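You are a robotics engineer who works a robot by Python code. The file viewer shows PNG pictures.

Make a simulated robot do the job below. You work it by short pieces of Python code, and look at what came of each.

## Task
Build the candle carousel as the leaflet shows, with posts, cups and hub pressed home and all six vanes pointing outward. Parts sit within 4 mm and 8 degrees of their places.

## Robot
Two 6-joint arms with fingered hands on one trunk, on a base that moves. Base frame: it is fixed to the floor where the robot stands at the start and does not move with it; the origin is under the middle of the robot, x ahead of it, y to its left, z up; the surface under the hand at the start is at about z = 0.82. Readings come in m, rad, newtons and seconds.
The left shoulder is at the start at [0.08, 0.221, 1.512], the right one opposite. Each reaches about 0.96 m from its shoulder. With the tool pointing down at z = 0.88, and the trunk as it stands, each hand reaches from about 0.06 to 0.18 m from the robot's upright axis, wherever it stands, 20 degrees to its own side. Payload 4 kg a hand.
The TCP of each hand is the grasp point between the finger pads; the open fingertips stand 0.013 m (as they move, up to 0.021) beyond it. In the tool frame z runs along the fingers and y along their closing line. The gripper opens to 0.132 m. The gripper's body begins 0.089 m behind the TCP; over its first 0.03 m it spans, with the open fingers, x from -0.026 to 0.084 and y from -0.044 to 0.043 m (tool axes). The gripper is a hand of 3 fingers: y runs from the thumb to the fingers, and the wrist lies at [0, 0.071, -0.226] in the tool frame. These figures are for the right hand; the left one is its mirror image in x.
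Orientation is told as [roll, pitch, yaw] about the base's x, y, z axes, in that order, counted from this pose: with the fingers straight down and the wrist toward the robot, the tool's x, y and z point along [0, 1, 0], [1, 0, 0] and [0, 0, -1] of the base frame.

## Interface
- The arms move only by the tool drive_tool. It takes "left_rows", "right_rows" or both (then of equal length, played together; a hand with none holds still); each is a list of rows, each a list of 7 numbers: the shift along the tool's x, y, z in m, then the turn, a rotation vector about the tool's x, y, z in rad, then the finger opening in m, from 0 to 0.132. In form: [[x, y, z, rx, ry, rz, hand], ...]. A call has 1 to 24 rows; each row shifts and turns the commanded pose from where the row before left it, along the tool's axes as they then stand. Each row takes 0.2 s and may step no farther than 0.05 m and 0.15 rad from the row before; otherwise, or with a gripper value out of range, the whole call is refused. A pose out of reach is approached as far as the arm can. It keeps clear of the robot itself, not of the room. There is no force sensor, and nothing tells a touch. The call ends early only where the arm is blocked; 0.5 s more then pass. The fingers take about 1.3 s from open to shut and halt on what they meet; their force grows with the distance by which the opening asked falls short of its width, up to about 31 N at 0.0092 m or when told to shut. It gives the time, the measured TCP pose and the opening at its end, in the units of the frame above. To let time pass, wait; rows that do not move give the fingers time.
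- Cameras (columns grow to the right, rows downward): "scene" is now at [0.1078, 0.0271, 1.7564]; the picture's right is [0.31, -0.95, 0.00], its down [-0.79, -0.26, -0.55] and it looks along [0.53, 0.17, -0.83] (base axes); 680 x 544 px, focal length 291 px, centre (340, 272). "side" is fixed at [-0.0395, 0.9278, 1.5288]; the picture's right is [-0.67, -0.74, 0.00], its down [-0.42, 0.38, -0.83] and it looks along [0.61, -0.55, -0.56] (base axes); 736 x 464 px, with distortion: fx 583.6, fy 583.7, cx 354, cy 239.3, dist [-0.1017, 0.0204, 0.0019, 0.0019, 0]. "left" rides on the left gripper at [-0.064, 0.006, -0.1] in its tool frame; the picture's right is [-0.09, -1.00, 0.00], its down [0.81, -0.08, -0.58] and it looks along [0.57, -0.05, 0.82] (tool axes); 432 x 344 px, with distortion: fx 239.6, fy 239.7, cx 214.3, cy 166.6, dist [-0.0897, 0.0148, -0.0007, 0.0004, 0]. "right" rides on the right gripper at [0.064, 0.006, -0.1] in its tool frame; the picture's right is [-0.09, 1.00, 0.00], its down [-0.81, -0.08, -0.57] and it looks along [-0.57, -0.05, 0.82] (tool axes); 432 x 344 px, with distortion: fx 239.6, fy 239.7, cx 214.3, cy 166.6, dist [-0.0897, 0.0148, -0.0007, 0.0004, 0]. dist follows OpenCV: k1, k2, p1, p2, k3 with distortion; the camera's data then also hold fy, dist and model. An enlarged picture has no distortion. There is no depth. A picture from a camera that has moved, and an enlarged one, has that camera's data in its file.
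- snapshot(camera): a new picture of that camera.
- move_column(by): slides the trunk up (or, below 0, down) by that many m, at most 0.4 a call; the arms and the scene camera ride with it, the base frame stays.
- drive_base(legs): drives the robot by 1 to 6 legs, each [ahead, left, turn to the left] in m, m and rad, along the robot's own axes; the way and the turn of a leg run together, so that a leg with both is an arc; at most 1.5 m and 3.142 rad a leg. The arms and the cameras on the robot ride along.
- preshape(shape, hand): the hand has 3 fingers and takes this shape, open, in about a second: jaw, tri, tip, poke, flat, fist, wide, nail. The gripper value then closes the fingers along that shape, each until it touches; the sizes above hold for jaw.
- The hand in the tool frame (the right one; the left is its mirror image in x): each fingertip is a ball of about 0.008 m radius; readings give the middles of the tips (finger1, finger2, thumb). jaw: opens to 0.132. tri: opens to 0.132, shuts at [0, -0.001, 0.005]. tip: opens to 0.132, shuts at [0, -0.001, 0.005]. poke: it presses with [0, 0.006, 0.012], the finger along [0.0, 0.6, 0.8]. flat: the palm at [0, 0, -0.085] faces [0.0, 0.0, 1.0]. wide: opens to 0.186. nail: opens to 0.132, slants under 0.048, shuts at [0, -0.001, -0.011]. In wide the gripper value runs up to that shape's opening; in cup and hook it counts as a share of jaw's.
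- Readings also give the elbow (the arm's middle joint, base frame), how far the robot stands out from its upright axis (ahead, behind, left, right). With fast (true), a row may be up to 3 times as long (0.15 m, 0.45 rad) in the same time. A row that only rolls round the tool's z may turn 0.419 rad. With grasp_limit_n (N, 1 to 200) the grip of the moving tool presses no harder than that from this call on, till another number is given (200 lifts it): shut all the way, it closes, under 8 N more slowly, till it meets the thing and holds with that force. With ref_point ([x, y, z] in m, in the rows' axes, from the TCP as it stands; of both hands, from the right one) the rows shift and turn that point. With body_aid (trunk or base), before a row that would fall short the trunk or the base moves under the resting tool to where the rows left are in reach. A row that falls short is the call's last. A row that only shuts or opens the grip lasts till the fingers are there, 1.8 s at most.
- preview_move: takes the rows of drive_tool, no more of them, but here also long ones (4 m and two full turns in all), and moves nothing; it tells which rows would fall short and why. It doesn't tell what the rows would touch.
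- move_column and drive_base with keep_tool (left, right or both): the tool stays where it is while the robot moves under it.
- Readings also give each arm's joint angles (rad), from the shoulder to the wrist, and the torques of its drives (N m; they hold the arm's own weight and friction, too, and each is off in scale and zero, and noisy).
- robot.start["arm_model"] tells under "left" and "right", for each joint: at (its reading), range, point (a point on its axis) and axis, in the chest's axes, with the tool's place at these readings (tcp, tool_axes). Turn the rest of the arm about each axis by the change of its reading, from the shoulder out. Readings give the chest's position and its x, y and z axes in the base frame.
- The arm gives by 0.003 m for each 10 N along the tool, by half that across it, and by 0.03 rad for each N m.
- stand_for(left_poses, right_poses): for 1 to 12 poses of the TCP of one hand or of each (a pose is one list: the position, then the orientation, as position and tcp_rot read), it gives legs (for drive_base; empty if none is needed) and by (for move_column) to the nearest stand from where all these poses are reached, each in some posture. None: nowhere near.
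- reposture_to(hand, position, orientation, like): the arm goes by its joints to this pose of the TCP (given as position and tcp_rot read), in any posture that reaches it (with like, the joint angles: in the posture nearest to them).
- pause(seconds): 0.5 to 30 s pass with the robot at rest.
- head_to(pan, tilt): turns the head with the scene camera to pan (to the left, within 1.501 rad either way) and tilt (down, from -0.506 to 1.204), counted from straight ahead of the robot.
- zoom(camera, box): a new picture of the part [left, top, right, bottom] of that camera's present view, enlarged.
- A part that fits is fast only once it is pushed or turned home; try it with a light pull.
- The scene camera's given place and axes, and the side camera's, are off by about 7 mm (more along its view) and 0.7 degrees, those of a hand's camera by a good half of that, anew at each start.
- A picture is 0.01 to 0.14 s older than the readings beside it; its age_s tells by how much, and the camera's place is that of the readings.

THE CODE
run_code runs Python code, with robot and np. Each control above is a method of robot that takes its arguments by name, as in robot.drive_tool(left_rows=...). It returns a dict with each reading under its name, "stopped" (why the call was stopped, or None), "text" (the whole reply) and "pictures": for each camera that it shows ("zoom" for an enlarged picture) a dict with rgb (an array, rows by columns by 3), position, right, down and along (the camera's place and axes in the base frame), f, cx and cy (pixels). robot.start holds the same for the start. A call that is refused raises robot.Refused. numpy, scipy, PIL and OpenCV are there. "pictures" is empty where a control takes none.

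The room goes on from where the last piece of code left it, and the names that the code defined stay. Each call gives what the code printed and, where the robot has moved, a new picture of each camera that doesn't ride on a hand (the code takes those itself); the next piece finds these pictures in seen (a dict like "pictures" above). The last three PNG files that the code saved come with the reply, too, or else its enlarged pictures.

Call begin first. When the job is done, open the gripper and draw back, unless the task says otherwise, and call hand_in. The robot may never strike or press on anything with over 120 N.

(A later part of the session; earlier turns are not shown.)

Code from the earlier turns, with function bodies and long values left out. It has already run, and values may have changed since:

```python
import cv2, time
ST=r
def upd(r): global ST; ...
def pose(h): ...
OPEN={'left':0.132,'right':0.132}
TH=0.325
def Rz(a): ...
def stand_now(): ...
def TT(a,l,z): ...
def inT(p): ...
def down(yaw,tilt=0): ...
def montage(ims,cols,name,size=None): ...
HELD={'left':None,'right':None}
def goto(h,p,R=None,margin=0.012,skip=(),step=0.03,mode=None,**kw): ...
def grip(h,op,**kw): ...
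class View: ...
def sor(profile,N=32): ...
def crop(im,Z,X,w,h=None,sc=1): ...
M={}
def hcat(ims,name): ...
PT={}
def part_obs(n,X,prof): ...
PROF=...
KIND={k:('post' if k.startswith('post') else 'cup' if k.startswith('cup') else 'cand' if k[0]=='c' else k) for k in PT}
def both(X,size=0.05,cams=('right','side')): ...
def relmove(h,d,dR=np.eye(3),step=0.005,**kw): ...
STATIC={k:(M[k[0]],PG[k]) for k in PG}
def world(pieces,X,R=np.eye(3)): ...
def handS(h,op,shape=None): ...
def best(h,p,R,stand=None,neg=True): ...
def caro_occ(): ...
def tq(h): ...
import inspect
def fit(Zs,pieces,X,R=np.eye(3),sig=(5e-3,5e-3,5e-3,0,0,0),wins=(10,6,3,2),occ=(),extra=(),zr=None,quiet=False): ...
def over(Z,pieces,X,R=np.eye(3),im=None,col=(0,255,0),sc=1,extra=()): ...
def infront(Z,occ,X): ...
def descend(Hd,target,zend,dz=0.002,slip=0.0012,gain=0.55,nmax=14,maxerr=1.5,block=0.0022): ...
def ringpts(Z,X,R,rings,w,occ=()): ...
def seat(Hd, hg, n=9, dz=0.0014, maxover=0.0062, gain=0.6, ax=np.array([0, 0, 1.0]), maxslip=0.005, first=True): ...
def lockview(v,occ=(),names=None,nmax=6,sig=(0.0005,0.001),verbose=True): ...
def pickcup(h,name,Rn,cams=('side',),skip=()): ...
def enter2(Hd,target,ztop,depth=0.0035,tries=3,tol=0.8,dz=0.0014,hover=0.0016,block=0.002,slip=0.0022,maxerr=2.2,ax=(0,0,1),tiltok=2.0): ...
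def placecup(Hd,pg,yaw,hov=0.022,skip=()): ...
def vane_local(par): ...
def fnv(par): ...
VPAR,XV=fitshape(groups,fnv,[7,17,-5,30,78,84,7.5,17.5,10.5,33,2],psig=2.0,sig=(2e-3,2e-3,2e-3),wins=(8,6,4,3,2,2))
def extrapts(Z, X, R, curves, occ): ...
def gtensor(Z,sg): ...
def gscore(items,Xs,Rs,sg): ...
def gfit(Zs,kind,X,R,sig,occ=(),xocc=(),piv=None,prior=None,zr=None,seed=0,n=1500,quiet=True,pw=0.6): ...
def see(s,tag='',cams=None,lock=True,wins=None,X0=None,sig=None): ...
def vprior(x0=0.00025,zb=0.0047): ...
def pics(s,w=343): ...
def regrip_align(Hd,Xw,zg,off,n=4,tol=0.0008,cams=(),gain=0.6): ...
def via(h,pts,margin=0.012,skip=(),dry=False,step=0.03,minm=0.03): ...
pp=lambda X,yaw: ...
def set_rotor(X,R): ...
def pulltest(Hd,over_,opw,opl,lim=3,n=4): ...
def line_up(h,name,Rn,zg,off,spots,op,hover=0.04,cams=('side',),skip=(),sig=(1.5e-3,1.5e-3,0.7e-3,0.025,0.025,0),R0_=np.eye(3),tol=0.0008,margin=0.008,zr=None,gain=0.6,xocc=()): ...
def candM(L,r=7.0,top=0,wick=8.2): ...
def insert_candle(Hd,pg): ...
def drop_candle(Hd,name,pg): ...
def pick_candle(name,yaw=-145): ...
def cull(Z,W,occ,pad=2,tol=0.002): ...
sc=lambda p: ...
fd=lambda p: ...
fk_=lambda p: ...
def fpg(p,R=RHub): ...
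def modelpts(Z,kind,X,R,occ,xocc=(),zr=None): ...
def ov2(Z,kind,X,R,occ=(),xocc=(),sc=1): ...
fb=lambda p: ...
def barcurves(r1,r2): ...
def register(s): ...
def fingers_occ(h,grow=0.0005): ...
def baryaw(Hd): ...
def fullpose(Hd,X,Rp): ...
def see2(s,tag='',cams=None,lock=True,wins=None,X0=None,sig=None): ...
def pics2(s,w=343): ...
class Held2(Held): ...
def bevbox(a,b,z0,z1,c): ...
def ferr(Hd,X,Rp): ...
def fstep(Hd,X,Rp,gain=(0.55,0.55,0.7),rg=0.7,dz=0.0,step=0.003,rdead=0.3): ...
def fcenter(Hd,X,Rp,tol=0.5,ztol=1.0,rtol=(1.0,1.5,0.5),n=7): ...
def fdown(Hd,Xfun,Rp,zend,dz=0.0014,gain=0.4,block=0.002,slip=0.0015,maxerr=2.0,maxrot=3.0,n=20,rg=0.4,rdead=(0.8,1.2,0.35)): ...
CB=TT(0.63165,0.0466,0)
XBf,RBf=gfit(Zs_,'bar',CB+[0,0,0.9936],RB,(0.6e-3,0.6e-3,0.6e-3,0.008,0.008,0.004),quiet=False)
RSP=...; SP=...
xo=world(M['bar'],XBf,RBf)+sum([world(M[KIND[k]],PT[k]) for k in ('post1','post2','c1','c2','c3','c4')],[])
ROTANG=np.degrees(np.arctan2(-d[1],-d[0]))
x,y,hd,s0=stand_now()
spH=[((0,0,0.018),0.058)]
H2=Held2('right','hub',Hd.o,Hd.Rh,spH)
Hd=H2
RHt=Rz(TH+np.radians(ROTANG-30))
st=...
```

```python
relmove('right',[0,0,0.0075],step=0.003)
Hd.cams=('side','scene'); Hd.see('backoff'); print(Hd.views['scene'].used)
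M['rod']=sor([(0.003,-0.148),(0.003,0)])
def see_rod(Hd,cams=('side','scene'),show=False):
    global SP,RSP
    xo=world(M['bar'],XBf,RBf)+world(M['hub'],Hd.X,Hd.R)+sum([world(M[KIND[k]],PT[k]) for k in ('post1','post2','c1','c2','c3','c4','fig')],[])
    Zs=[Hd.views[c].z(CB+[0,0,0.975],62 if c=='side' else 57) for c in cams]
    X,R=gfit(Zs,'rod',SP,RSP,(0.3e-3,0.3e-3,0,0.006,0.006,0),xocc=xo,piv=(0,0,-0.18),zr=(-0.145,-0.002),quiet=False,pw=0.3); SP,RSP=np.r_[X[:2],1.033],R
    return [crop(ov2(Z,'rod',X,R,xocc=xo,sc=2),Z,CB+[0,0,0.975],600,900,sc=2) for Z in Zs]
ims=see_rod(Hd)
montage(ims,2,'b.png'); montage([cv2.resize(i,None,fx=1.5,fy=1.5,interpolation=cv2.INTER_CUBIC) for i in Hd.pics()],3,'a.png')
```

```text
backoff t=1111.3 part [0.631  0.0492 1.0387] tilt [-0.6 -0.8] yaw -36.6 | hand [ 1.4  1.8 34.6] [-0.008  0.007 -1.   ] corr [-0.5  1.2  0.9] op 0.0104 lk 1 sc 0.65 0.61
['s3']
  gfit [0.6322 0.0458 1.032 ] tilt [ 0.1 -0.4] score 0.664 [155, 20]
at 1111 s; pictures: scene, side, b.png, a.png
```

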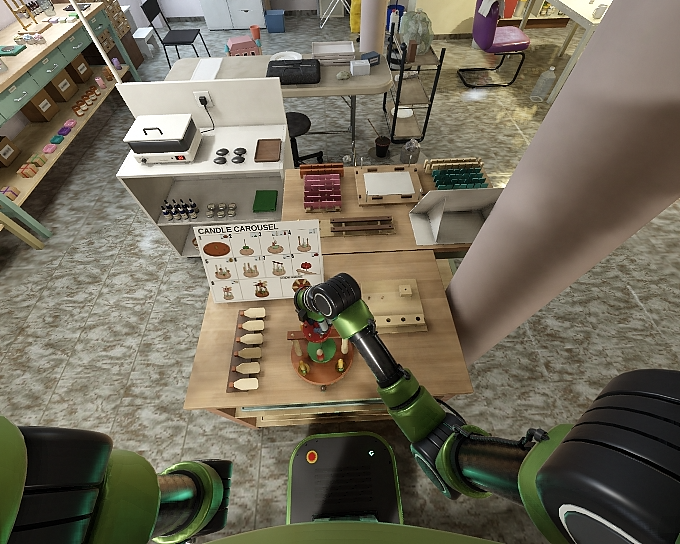

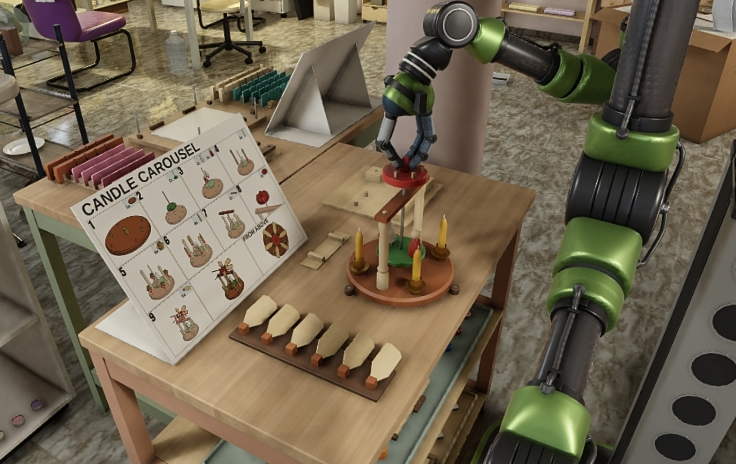

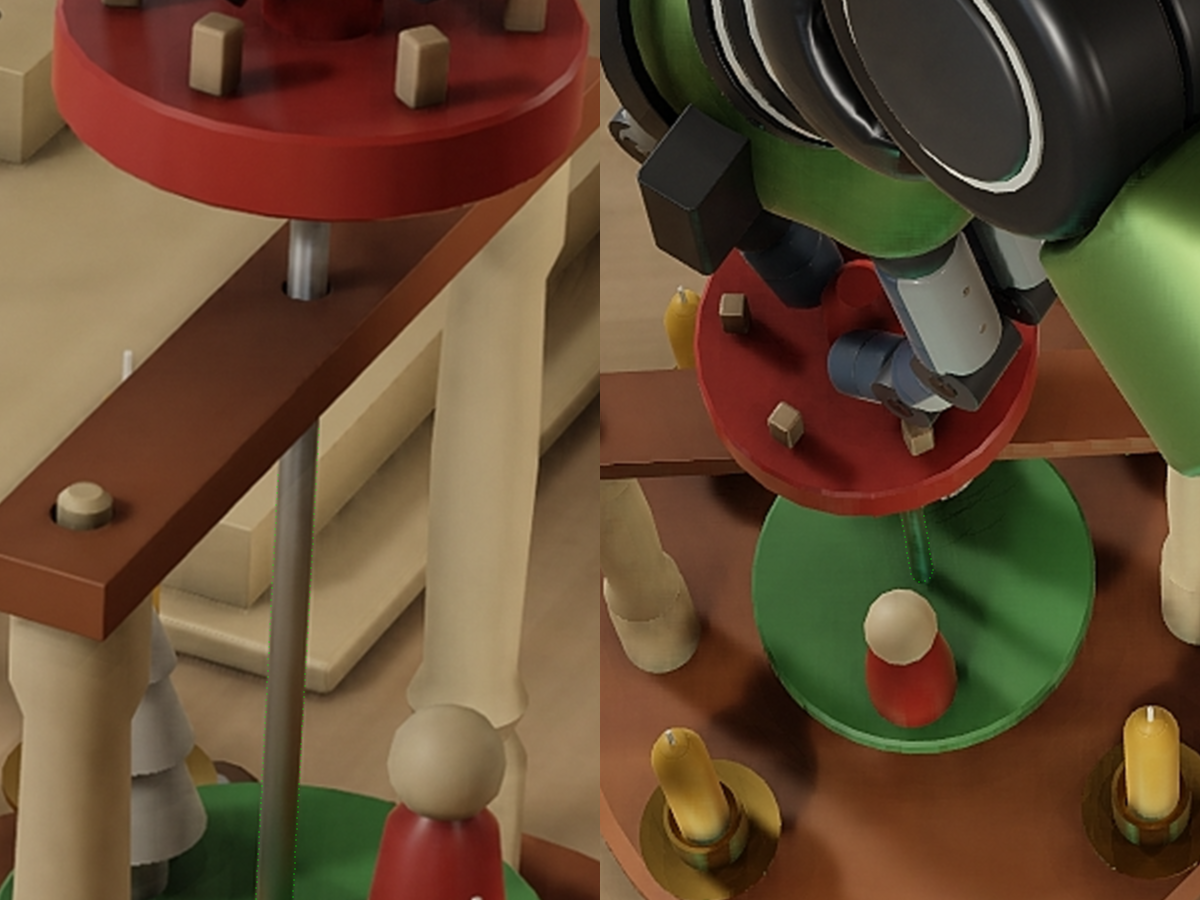

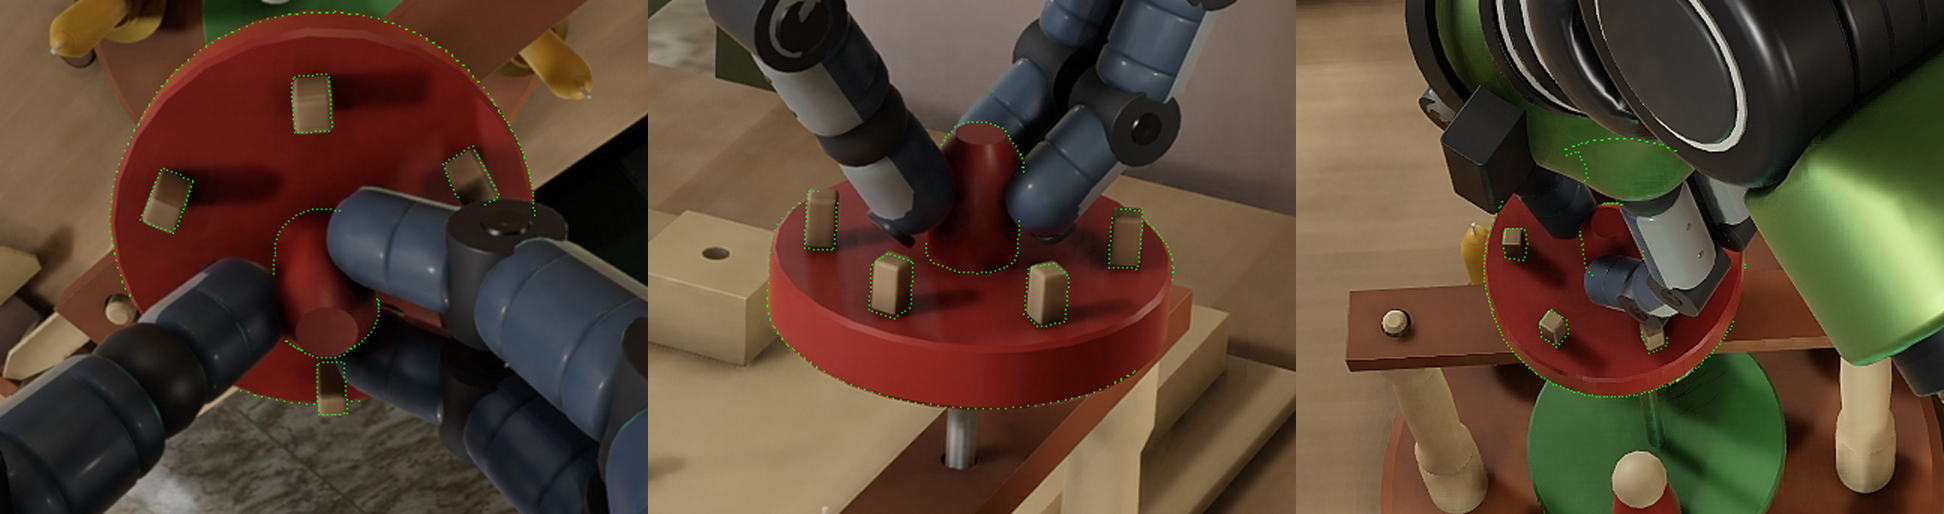

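```python
M['ten']=sor([(0.004,-0.0032),(0.004,-0.0015),(0.0027,0)])
STATIC['tL']=(M['ten'],TT(0.6317,0.1226,1.0075)); STATIC['tR']=(M['ten'],TT(0.6316,-0.0294,1.0075))
relmove('right',TT(0.075,-0.01,0.006),step=0.02)
Hd.see('aside'); print(Hd.views['scene'].used,getattr(Hd.views['scene'],'x',None),Hd.views['right'].used)
vs,vc,v1=Hd.views['side'],Hd.views['scene'],Hd.views['right']
Zs_=[vs.z(SP,62),vc.z(SP,57)]
SP,RSP=gfit(Zs_,'sptop',TT(0.6316,0.0468,1.033),np.eye(3),(0.8e-3,0.8e-3,0.6e-3,0.003,0.003,0),piv=(0,0,0),zr=(-0.024,1),quiet=False)
ims=[crop(ov2(Z,'sptop',SP,RSP,sc=3),Z,SP,500,sc=3) for Z in Zs_]
for k in ('tL','tR'):
    Zt=[vs.z(STATIC[k][1],62),vc.z(STATIC[k][1],57)]; gfit(Zt,'ten',STATIC[k][1],np.eye(3),(0.6e-3,0.6e-3,0.4e-3,0,0,0),quiet=False)
    ims+=[crop(ov2(Z,'ten',STATIC[k][1],np.eye(3),sc=3),Z,STATIC[k][1],250,sc=3) for Z in Zt]
hcat(ims,'a.png')
```

```text
aside   t=1112.5 part [0.7083 0.0384 1.0439] tilt [-0.4 -1. ] yaw -36.7 | hand [ 1.4  1.8 34.8] [-0.007  0.006 -1.   ] corr [-0.5  0.3  1.2] op 0.0104 lk 2 sc 0.64 0.63
['s3'] [ 0.0478  0.0986  0.0202  0.1681 -0.1678  0.077 ] ['s2']
  gfit [0.6315 0.0468 1.0334] tilt [-0. -0.] score 0.625 [58, 28]
  gfit [0.6317 0.1228 1.0077] tilt [0. 0.] score 0.649 [33, 29]
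  gfit [ 0.6313 -0.0292  1.0075] tilt [0. 0.] score 0.680 [29, 31]
at 1113 s; pictures: scene, side
```

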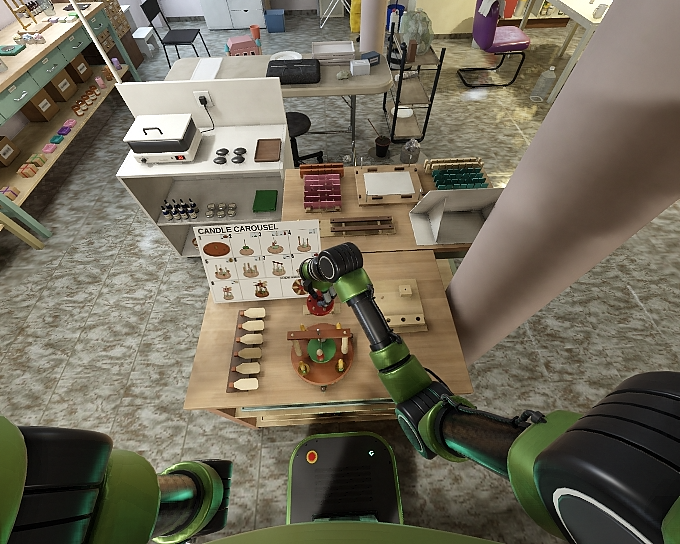

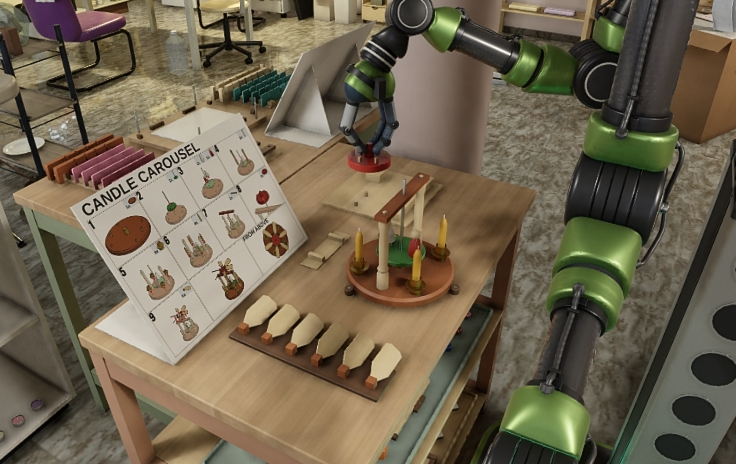

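```python
def palm_occ(h):
    t,R=pose(h); S=handS(h,max(ST[h+'_opening'],0))
    d=np.array([[np.cos(a)*np.cos(b),np.sin(a)*np.cos(b),np.sin(b)] for a in np.linspace(0,6.283,12,endpoint=False) for b in np.linspace(-1.3,1.3,5)])
    return [(q[:3]+d*q[3]*1.08)@R.T+t for q in S if q[2]<=-0.09]
S2=inspect.getsource(see2).replace("X,R=gfit(Zo,s.kind,X,R,s.sig2,occ=fo,","X,R=gfit(Zo,s.kind,X,R,s.sig2,occ=fo+palm_occ(h),"); exec(S2); Held2.see=see2
Hd.sig2=(0.9e-3,0.9e-3,0.9e-3,0.008,0.008,0.005)
goto('right',*fullpose(Hd,SP+[0,0,0.008],RHt),margin=0.002,step=0.015)
Hd.see('over')
ok=fcenter(Hd,SP+[0,0,0.0025],RHt,tol=0.5,rtol=(1.0,1.0,2.0))
if ok:
    st=fdown(Hd,lambda z:np.r_[SP[:2],z],RHt,SP[2]-0.005,rdead=(0.8,0.8,2.0),maxrot=3.5,dz=0.0012); print(st,Hd.over)
montage([cv2.resize(i,None,fx=1.5,fy=1.5,interpolation=cv2.INTER_CUBIC) for i in Hd.pics()],3,'a.png')
```

```text
over    t=1114.4 part [0.629  0.0499 1.0429] tilt [0.3 0.2] yaw -35.8 | hand [ 1.4  2.1 34.6] [-0.004 -0.004 -1.   ] corr [-1.   0.1  2.1] op 0.0099 lk 1 sc 0.64 0.62
centre  t=1115.5 part [0.6305 0.0462 1.0371] tilt [0.4 0.2] yaw -35.8 | hand [ 1.5  2.1 34.7] [-0.008 -0.006 -1.   ] corr [-0.9  0.3  1.1] op 0.0099 lk 1 sc 0.66 0.65
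centre  t=1116.0 part [0.6314 0.0463 1.0365] tilt [0.3 0.4] yaw -35.9 | hand [ 1.5  2.1 34.7] [-0.01  -0.008 -1.   ] corr [-0.8  0.4  0.8] op 0.0099 lk 1 sc 0.66 0.64
centre  t=1116.2 part [0.6316 0.0465 1.0365] tilt [0.4 0.4] yaw -35.9 | hand [ 1.4  2.1 34.7] [-0.008 -0.01  -1.   ] corr [-0.7  0.5  0.8] op 0.0099 lk 1 sc 0.66 0.64
   centred [ 0.0172 -0.3288  0.5855] [-0.3623  0.4378 -0.3708]
down    t=1116.8 part [0.6308 0.0475 1.0348] tilt [0.3 0.2] yaw -35.9 | hand [ 1.4  2.1 34.8] [-0.007 -0.008 -1.   ] corr [-0.4  0.2  1. ] op 0.0099 lk 1 sc 0.65 0.65
down    t=1117.3 part [0.631  0.0468 1.0328] tilt [0.2 0.2] yaw -35.7 | hand [ 1.4  2.1 34.8] [-0.009 -0.003 -1.   ] corr [-0.8  0.   1.3] op 0.0099 lk 1 sc 0.65 0.65
down    t=1117.7 part [0.6318 0.047  1.032 ] tilt [0.3 0.2] yaw -35.6 | hand [ 1.4  2.1 34.7] [-0.006 -0.006 -1.   ] corr [-1.   0.5  1.3] op 0.0099 lk 1 sc 0.66 0.64
down    t=1118.5 part [0.6322 0.0464 1.0299] tilt [0.4 0.3] yaw -35.8 | hand [ 1.4  2.2 34.7] [-0.009 -0.01  -1.   ] corr [-0.7  1.3  1.9] op 0.0099 lk 1 sc 0.66 0.64
down    t=1119.1 part [0.6312 0.0466 1.0292] tilt [-0.1  0.5] yaw -35.5 | hand [ 1.6  2.2 34.8] [-0.015 -0.009 -1.   ] corr [-0.6  0.3  1.3] op 0.0098 lk 1 sc 0.66 0.65
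down    t=1119.7 part [0.6322 0.0459 1.0283] tilt [-0.3  0.4] yaw -35.4 | hand [ 1.7  2.1 34.9] [-0.018 -0.002 -1.   ] corr [-0.2  0.6  1. ] op 0.0098 lk 1 sc 0.66 0.65
there -0.0009638924667023383
at 1120 s; pictures: scene, side, a.png
```

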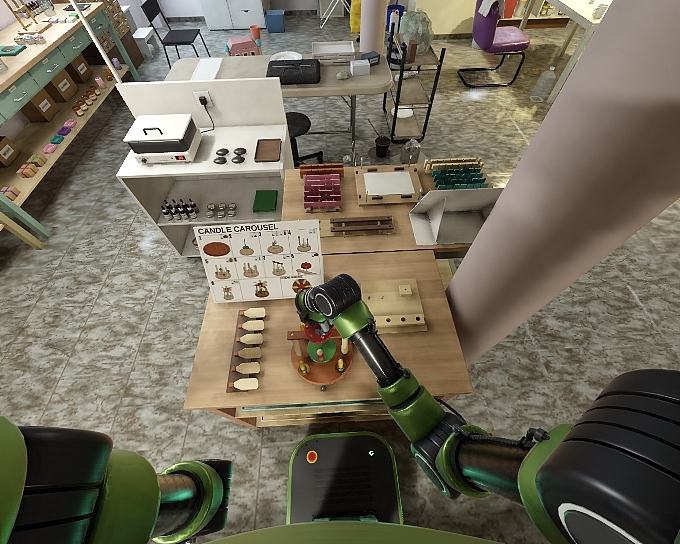

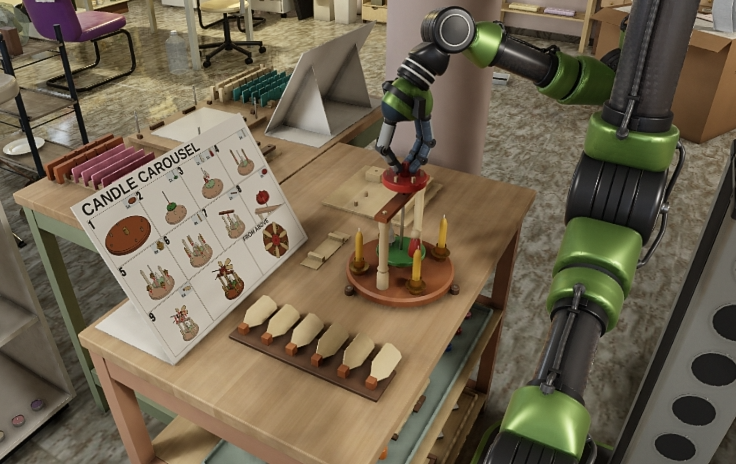

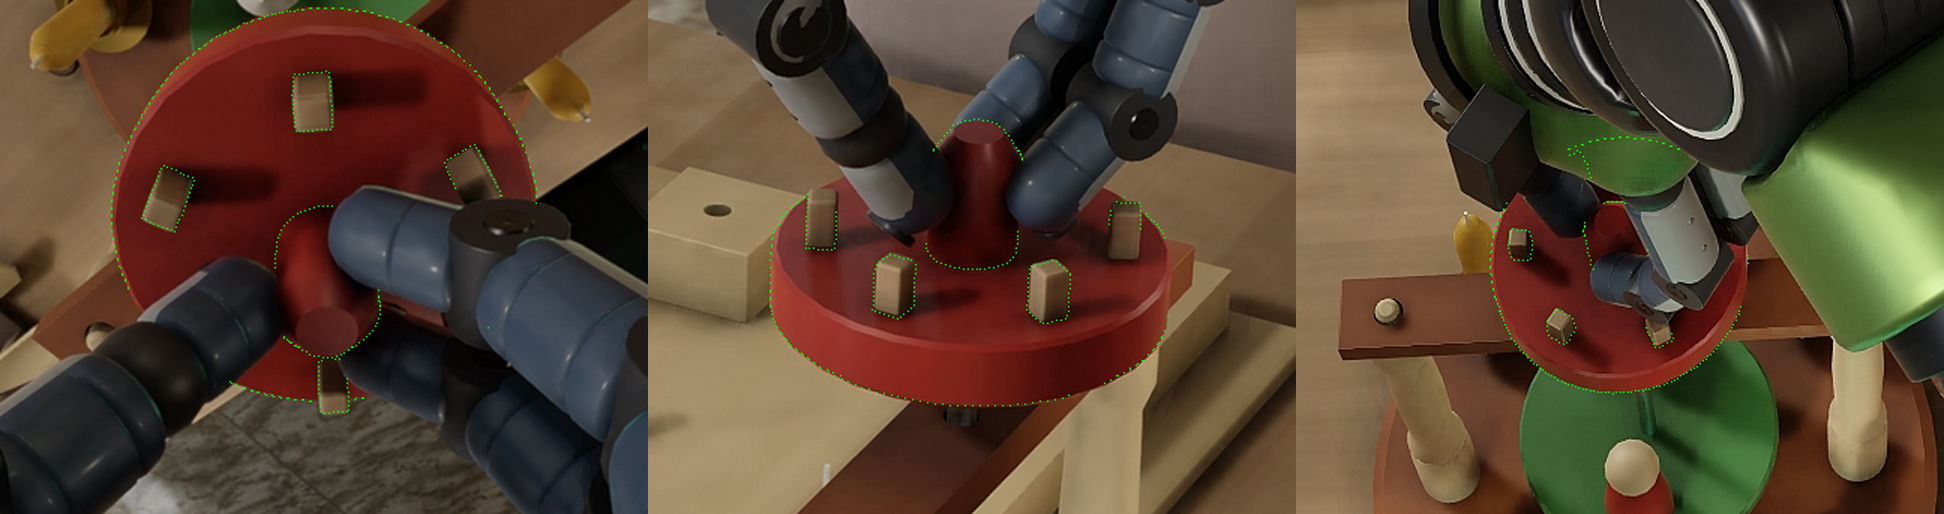

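```python
z0=Hd.t[2]; cmd=0; o0=Hd.o.copy()
for i in range(16):
    fstep(Hd,np.r_[SP[:2],Hd.X[2]],RHt,(0.25,0.25,0),rg=0.0,dz=-0.0016); cmd+=0.0016; Hd.see('press'); ov=cmd-(z0-Hd.t[2]); print('      over %.1f slid %.1f'%(ov*1000,(o0[2]-Hd.o[2])*1000),tq('right')[[1,3]])
    if ov>0.0065 or o0[2]-Hd.o[2]>0.006 or Hd.X[2]<1.0075 or np.degrees(np.linalg.norm(Hd.R[:2,2]))>4: break
montage([cv2.resize(i,None,fx=1.5,fy=1.5,interpolation=cv2.INTER_CUBIC) for i in Hd.pics()],3,'a.png')
```

```text
press   t=1120.3 part [0.632  0.0464 1.0278] tilt [0.1 0.5] yaw -35.3 | hand [ 1.6  2.2 34.9] [-0.013 -0.011 -1.   ] corr [-0.6 -0.1  1.4] op 0.0098 lk 1 sc 0.66 0.64
      over 1.0 slid 0.0 [8.42 7.07]
press   t=1120.8 part [0.6322 0.0466 1.026 ] tilt [-0.3  0.2] yaw -35.5 | hand [ 1.6  2.  34.9] [-0.015 -0.    -1.   ] corr [-0.8  0.4  1.9] op 0.0098 lk 1 sc 0.66 0.64
      over 0.9 slid -0.0 [8.5  7.39]
press   t=1121.3 part [0.6321 0.0467 1.0241] tilt [0.1 0.5] yaw -35.5 | hand [ 1.6  2.2 34.9] [-0.014 -0.012 -1.   ] corr [-0.5  0.7  0.9] op 0.0098 lk 1 sc 0.66 0.64
      over 0.7 slid -0.1 [7.98 7.02]
press   t=1121.8 part [0.6324 0.0471 1.0224] tilt [-0.4  0.1] yaw -35.5 | hand [ 1.6  2.  34.9] [-0.017 -0.    -1.   ] corr [-0.5  1.2  1.3] op 0.0098 lk 1 sc 0.66 0.65
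      over 0.5 slid -0.0 [9.09 6.75]
press   t=1122.2 part [0.6316 0.0466 1.0221] tilt [-0.3  0.1] yaw -35.5 | hand [ 1.6  2.  34.7] [-0.016  0.001 -1.   ] corr [-0.3  0.2  0.6] op 0.0098 lk 1 sc 0.66 0.65
      over 1.6 slid 0.2 [8.   7.18]
press   t=1122.6 part [0.6314 0.0469 1.0224] tilt [-0.2 -0.3] yaw -35.6 | hand [ 1.3  1.9 34.2] [-0.009  0.005 -1.   ] corr [-0.5 -0.   0.7] op 0.01 lk 1 sc 0.66 0.65
      over 3.0 slid 0.7 [6.4  5.35]
press   t=1123.0 part [0.6314 0.047  1.0223] tilt [-0.  -0.4] yaw -35.6 | hand [ 1.3  2.1 34.2] [-0.005 -0.001 -1.   ] corr [-0.5  0.9  1.9] op 0.01 lk 1 sc 0.66 0.64
      over 4.5 slid 0.6 [4.28 4.24]
press   t=1123.5 part [0.6317 0.0475 1.0224] tilt [ 0.1 -0.2] yaw -35.5 | hand [ 1.3  2.2 33.6] [-0.003 -0.005 -1.   ] corr [-0.6  0.2  1. ] op 0.0103 lk 1 sc 0.66 0.64
      over 5.6 slid 1.2 [5.14 3.46]
press   t=1124.2 part [0.6313 0.0467 1.0223] tilt [-0.  -0.4] yaw -35.6 | hand [ 1.2  2.2 33.2] [-0.003 -0.002 -1.   ] corr [-0.3  0.9  1.4] op 0.0106 lk 1 sc 0.65 0.63
      over 6.7 slid 1.7 [3.39 2.46]
at 1124 s; pictures: scene, side, a.png
```

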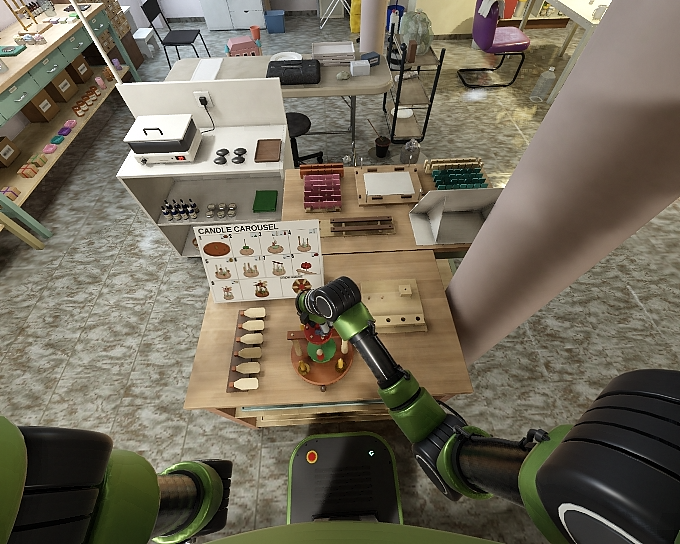

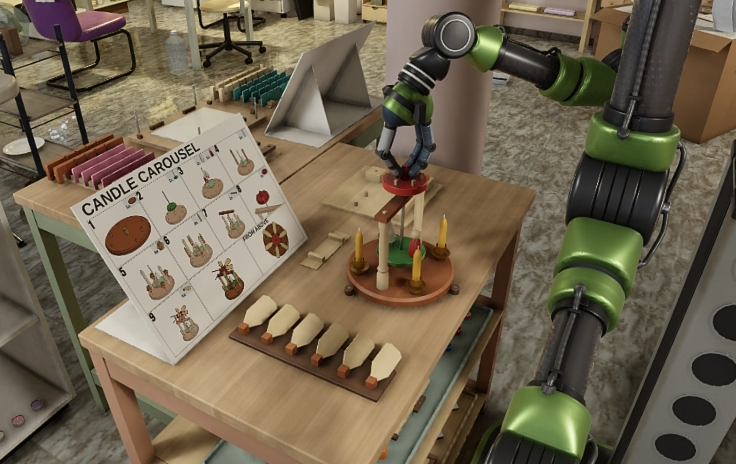

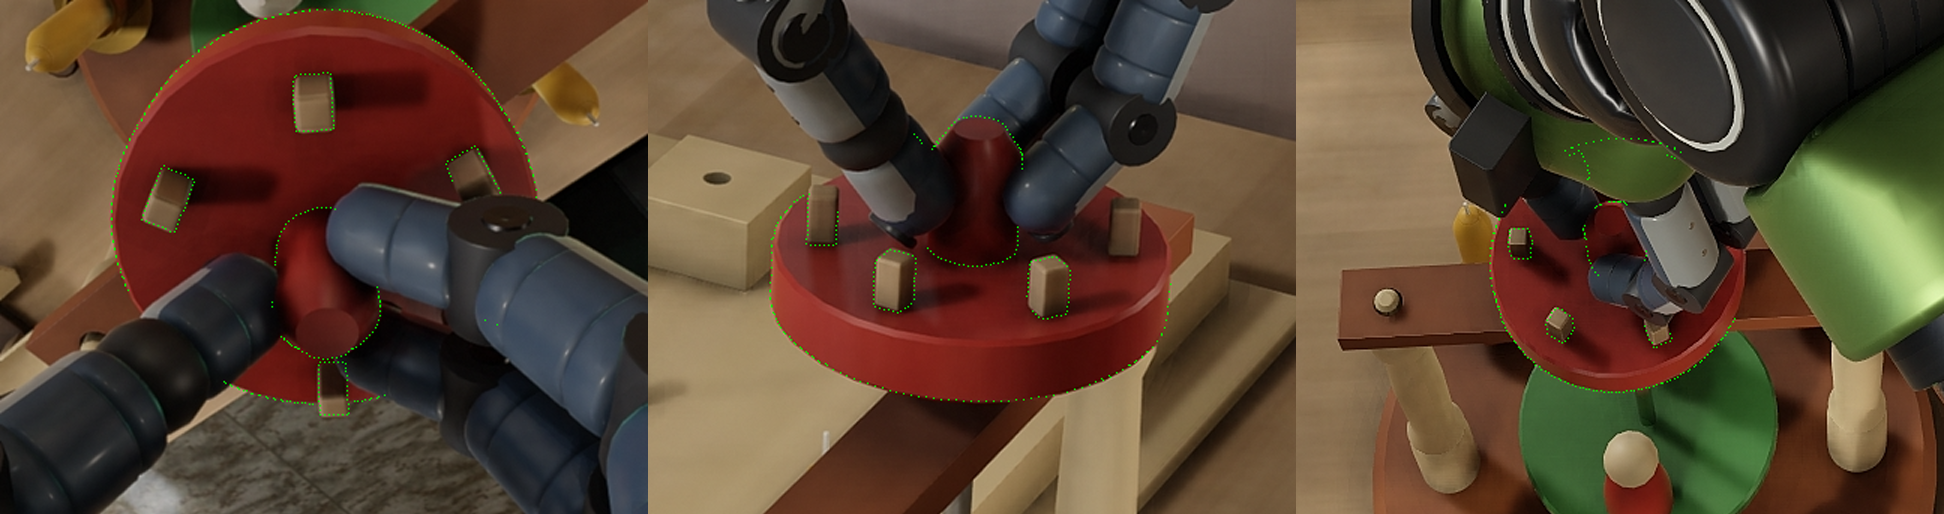

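```python
def figz():
    Z=View('side').z(PT['fig']+[0,0,0.025],62); X,_=gfit([Z],'fig',PT['fig']+[0,0,0.001],np.eye(3),(0.7e-3,0.2e-3,2.5e-3,0,0,0),xocc=xo,pw=0.3); return inT(X)
print('fig',figz())
relmove('right',[0,0,0.006],step=0.002); Hd.see('eased'); print('fig',figz())
for i in range(3):
    relmove('right',[0,0,0.0015],step=0.002); Hd.see('pull'); print('fig',figz())
    if Hd.X[2]>1.0248: break
```

```text
fig [0.6019 0.0497 0.881 ]
eased   t=1125.1 part [0.6315 0.046  1.0223] tilt [ 0.3 -0.6] yaw -35.6 | hand [ 1.2  1.9 33.7] [-0.     0.006 -1.   ] corr [-1.   1.3  0.9] op 0.0104 lk 1 sc 0.66 0.63
fig [0.6019 0.0497 0.8811]
pull    t=1125.6 part [0.6306 0.0458 1.0224] tilt [-0.2 -0.6] yaw -35.9 | hand [ 1.4  1.8 34.1] [-0.007  0.009 -1.   ] corr [-1.2  0.9  1.4] op 0.0102 lk 1 sc 0.66 0.64
fig [0.6015 0.0498 0.8811]
pull    t=1127.1 part [0.6312 0.0461 1.0245] tilt [-0.1 -0.6] yaw -35.9 | hand [ 1.4  1.7 34.5] [-0.008  0.011 -1.   ] corr [-0.3  0.9  1.7] op 0.01 lk 1 sc 0.66 0.64
fig [0.602  0.0497 0.883 ]
pull    t=1127.7 part [0.6312 0.0463 1.0253] tilt [-0.  -0.4] yaw -36.1 | hand [ 1.3  1.7 34.6] [-0.008  0.008 -1.   ] corr [-0.7  1.   1. ] op 0.0097 lk 1 sc 0.66 0.65
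fig [0.602  0.0497 0.8836]
at 1128 s; pictures: scene, side, 6188_zoom.png, 6189_zoom.png, 6191_zoom.png
```

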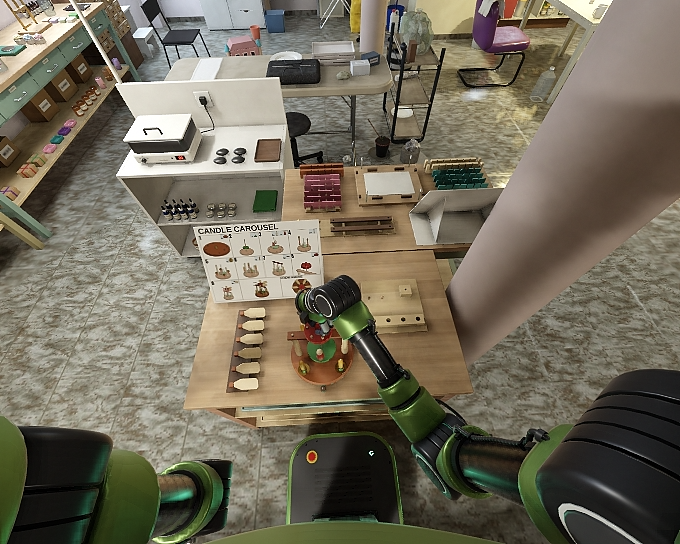

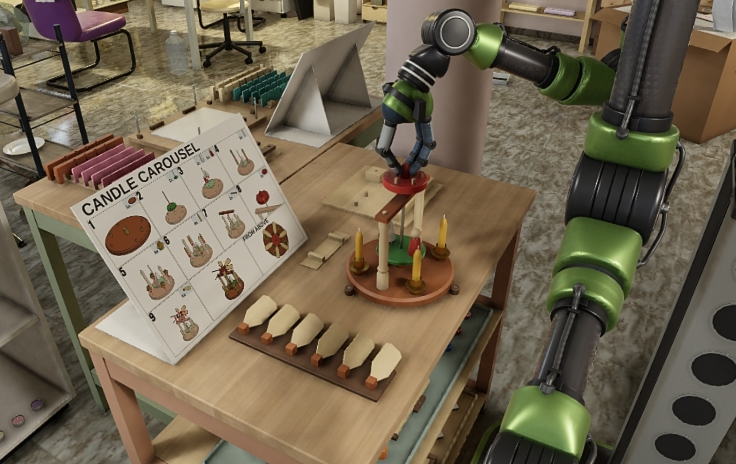

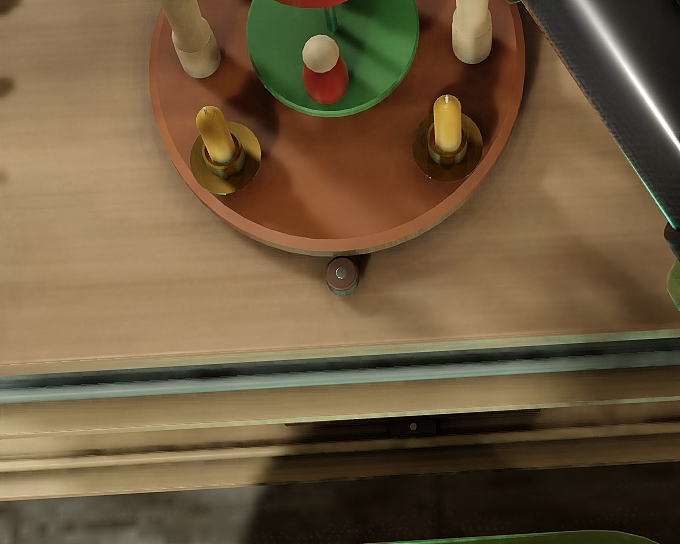

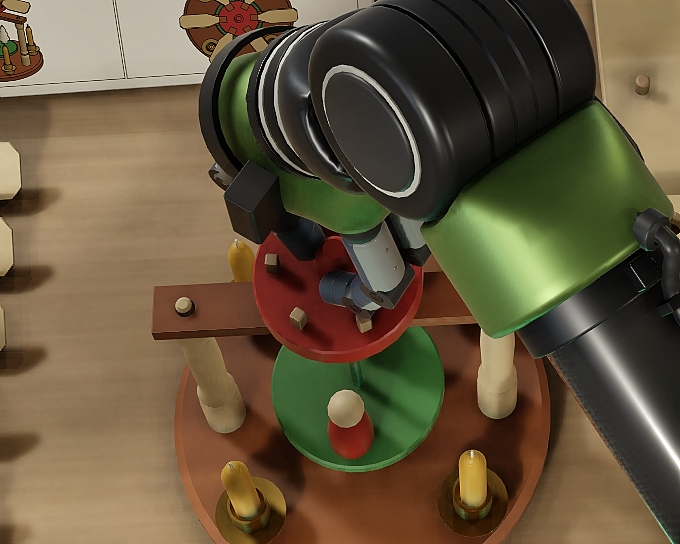

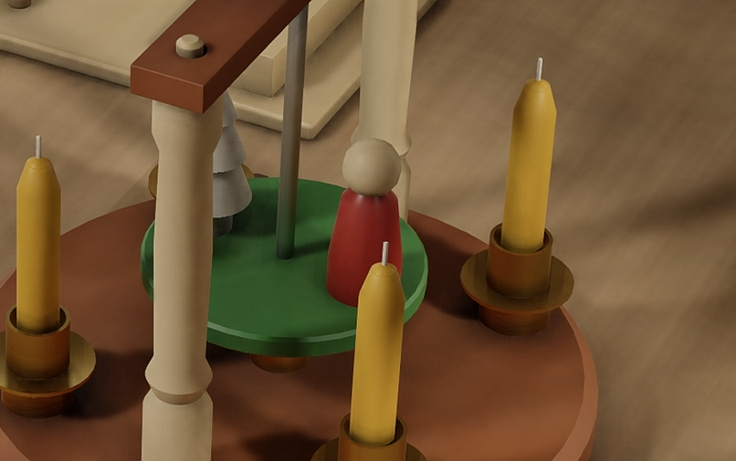

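```python
for i in range(4):
    fstep(Hd,np.r_[SP[:2],Hd.X[2]],RHt,(0.4,0.4,0),rg=0.0,dz=-0.0015); Hd.see('lower')
    if Hd.X[2]<1.0226: break
relmove('right',[0,0,-0.001],step=0.002)
grip('right',0.022,grasp_limit_n=200); HELD['right']=None; relmove('right',[0,0,0.035],step=0.008); print('fig',figz())
XHub,RHub=TT(0.6315,0.0467,1.0223),Hd.R.copy(); PT['hub']=XHub; part_obs('hub',XHub,PROF['hub'])
goto('right',TT(0.68,-0.14,1.10),down(-105))
def tipsT(h):
    t,R=pose(h); F=ST[h+'_fingertips']; return {k:((R.T@(np.array(v)-t))*1000).round(1) for k,v in F.items()} if isinstance(F,dict) else ((np.array(F)-t)@R*1000).round(1)
ims=[]
for shp in ('tip','tri','nail'):
    upd(robot.preshape(shape=shp,hand='right')); OPEN['right']=ST['right_opening']
    for op in (0.024,0.012):
        grip('right',op); print(shp,op,ST['right_opening'],tipsT('right'))
    t_=pose('right')[0]; ims+=[crop(Z['rgb'],Z,t_+[0,0,0.015],340) for Z in both(t_+[0,0,0.015],0.06,('right','side'))]
montage(ims,2,'a.png')
```

```text
lower   t=1128.1 part [0.6313 0.0466 1.0249] tilt [ 0.3 -0.4] yaw -36.1 | hand [ 1.4  1.9 34.5] [-0.006  0.002 -1.   ] corr [-0.6  1.   1.9] op 0.0097 lk 1 sc 0.66 0.64
lower   t=1128.6 part [0.6315 0.0468 1.0228] tilt [ 0.  -0.4] yaw -36.1 | hand [ 1.3  1.9 34.4] [-0.005  0.001 -1.   ] corr [-0.5  0.9  1.1] op 0.0097 lk 1 sc 0.66 0.64
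lower   t=1129.8 part [0.6308 0.0466 1.0222] tilt [-0.  -0.5] yaw -36.0 | hand [ 1.4  1.8 34.1] [-0.005  0.004 -1.   ] corr [-0.7  0.7  1.5] op 0.0097 lk 1 sc 0.66 0.64
fig [0.6015 0.0498 0.8809]
tip 0.024 0.0249 [[-676.    22.7 1096.4]
 [-700.8   20.1 1096.5]
 [-690.4   62.4 1097.3]]
tip 0.012 0.0125 [[-676.3   29.  1097.9]
 [-701.3   28.3 1097.2]
 [-690.3   54.3 1099.2]]
tri 0.024 0.0237 [[-676.9   22.4 1096.9]
 [-699.9   21.1 1096.8]
 [-690.    61.2 1097.4]]
tri 0.012 0.0113 [[-676.9   27.8 1097. ]
 [-700.6   27.6 1096.8]
 [-690.8   55.2 1097.3]]
nail 0.024 0.0236 [[-676.4   22.8 1111.9]
 [-699.9   19.8 1111.9]
 [-691.    62.3 1113.4]]
nail 0.012 0.0123 [[-677.5   28.8 1113.9]
 [-700.8   28.4 1114.7]
 [-689.9   54.4 1115.4]]
at 1149 s; pictures: scene, side, a.png
```

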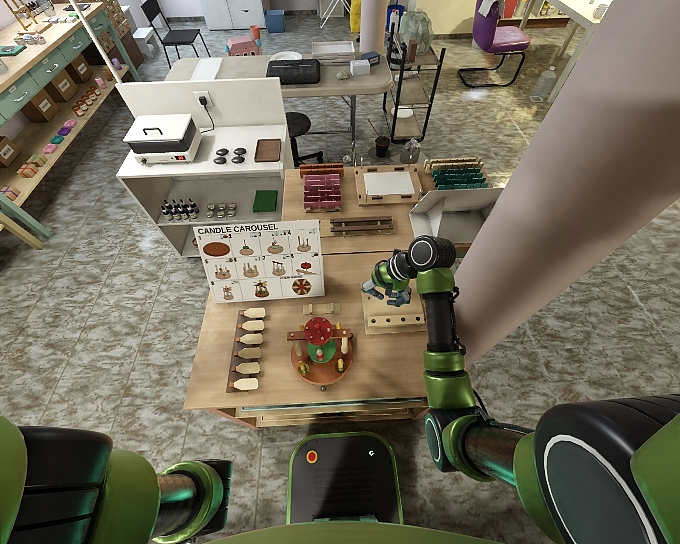

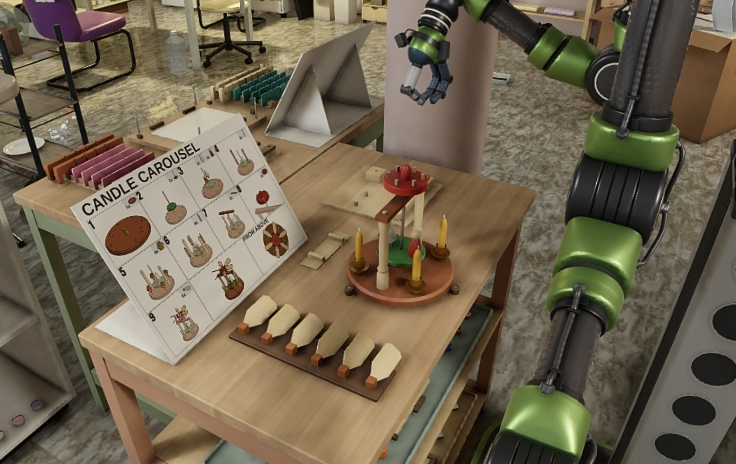

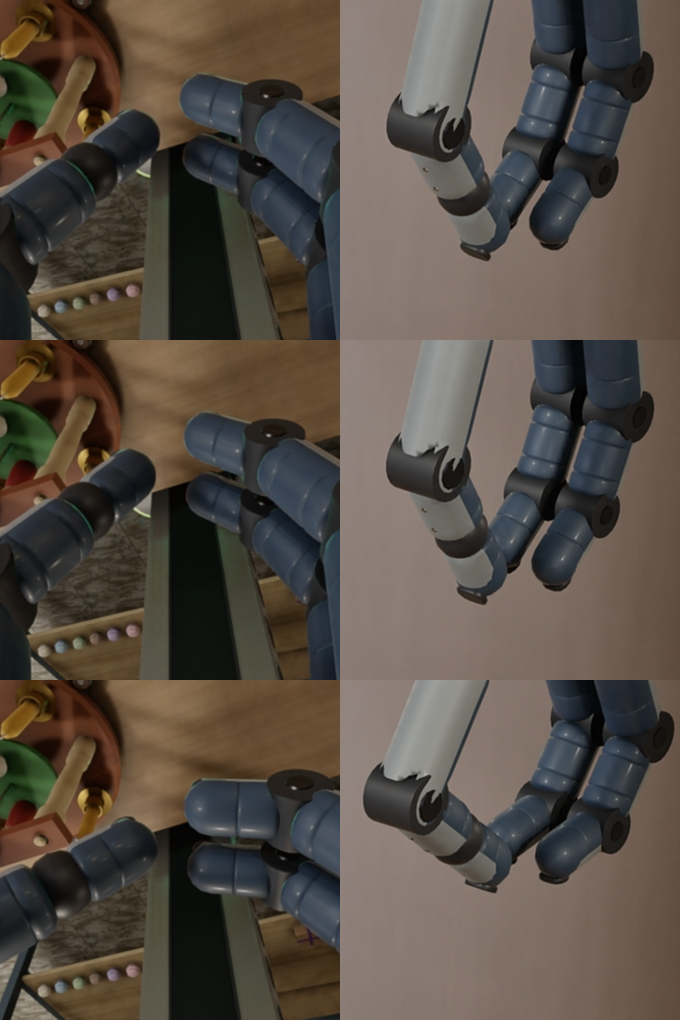

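```python
upd(robot.preshape(shape='jaw',hand='right')); OPEN['right']=0.132; grip('right',0.03)
goto('right',TT(0.70,-0.28,1.10),down(-100))
x,y,hd,s0=stand_now(); print(s0)
for sz in (1.46,1.52,1.575):
    print(sz,[(round(float(b[0]),2),None if b[1] is None else round(b[1][6],2)) for b in [best('left',XV[i],down(180),(x,y,hd,sz)) for i in range(6)]])
def pegpose(ang,h=0.0):  # vane frame on a hub peg at table angle ang; origin = block top
    R=Rz(TH+np.radians(ang)); return XHub+R@[0.03,0,0.0142+0.015+h],R
for sz in (1.52,1.575):
    print(sz,[(yw,round(float(best('left',pegpose(yw+90,0.012)[0],down(yw),(x,y,hd,sz))[0]),2)) for yw in range(40,230,10)])
for tl in (-10,-5,5,10): print(tl,[round(float(best('left',XV[i],down(180,tl),(x,y,hd,1.52))[0]),2) for i in range(6)], inT(down(180,tl)[:,0]))
```

```text
Traceback (most recent call last):
  File "code206", line 2, in <module>
    goto('right',TT(0.70,-0.28,1.10),down(-100))
    ~~~~^^^^^^^^^^^^^^^^^^^^^^^^^^^^^^^^^^^^^^^^
  File "code26", line 75, in goto
    if m<0.02: raise Exception(f'unreachable {m} {q}')
               ^^^^^^^^^^^^^^^^^^^^^^^^^^^^^^^^^^^^^^^
Exception: unreachable 0.008156038577548541 [ 0.3072  0.17    0.      1.8629  0.7803 -1.999   1.7917]
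at 1152 s; pictures: scene, side
```

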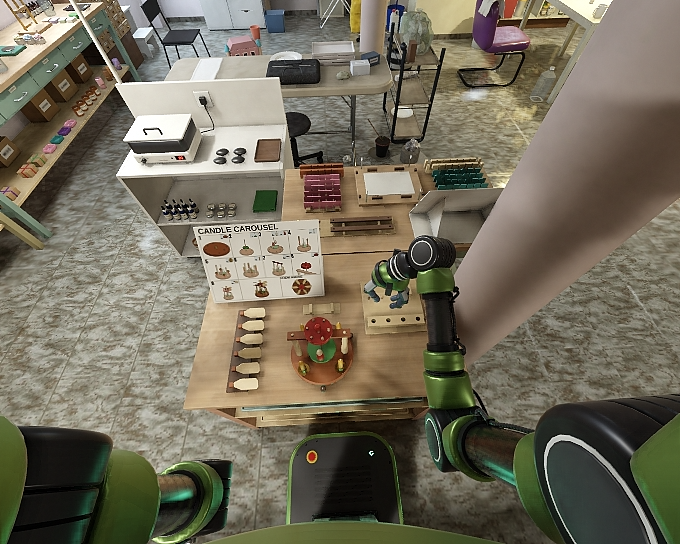

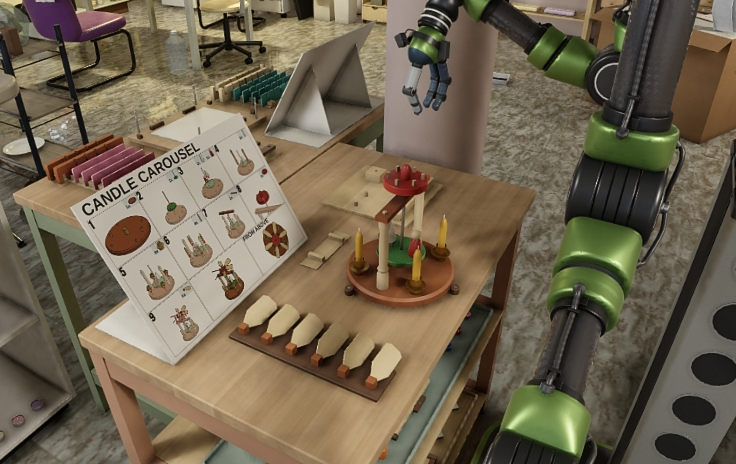

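```python
goto('right',TT(0.74,-0.27,1.02),down(-120))
x,y,hd,s0=stand_now(); print(s0)
for sz in (1.46,1.52,1.575):
    print(sz,[(round(float(b[0]),2),None if b[1] is None else round(float(b[1][6]),2)) for b in [best('left',XV[i],down(180),(x,y,hd,sz)) for i in range(6)]])
def pegpose(ang,h=0.0):  # vane frame on a hub peg at table angle ang; origin = block top
    R=Rz(TH+np.radians(ang)); return XHub+R@[0.03,0,0.0142+0.015+h],R
for sz in (1.52,1.575):
    print(sz,[(yw,round(float(best('left',pegpose(yw+90,0.012)[0],down(yw),(x,y,hd,sz))[0]),2)) for yw in range(40,230,10)])
for tl in (-10,-5,5,10): print(tl,[round(float(best('left',XV[i],down(180,tl),(x,y,hd,1.52))[0]),2) for i in range(6)], inT(down(180,tl)[:,0]))
```

```text
1.5722
1.46 [(0.19, 2.81), (0.22, 2.78), (0.26, 2.74), (0.32, 2.68), (0.1, 2.6), (-0.19, 2.47)]
1.52 [(0.25, 2.76), (0.27, 2.73), (0.32, 2.68), (0.35, 2.61), (0.14, 2.52), (-0.14, 2.38)]
1.575 [(0.34, 2.66), (0.36, 2.65), (0.4, 2.6), (0.44, 2.53), (0.21, 2.43), (-0.05, 2.28)]
1.52 [(40, -0.34), (50, -0.24), (60, -0.13), (70, -0.02), (80, 0.09), (90, 0.2), (100, 0.3), (110, 0.36), (120, 0.35), (130, 0.21), (140, 0.03), (150, -0.13), (160, 0.05), (170, 0.22), (180, 0.38), (190, 0.42), (200, 0.34), (210, 0.26), (220, 0.17)]
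1.575 [(40, -0.23), (50, -0.13), (60, -0.02), (70, 0.1), (80, 0.21), (90, 0.33), (100, 0.44), (110, 0.48), (120, 0.46), (130, 0.26), (140, 0.06), (150, -0.13), (160, 0.08), (170, 0.27), (180, 0.45), (190, 0.43), (200, 0.41), (210, 0.39), (220, 0.29)]
-10 [0.09, 0.12, 0.16, 0.22, 0.19, -0.04] [-0.     -0.9848 -0.1736]
-5 [0.17, 0.2, 0.25, 0.31, 0.15, -0.1] [-0.     -0.9962 -0.0872]
5 [0.31, 0.34, 0.38, 0.39, 0.14, -0.14] [-0.     -0.9962  0.0872]
10 [0.38, 0.39, 0.43, 0.44, 0.17, -0.12] [-0.     -0.9848  0.1736]
at 1154 s; pictures: scene, side
```

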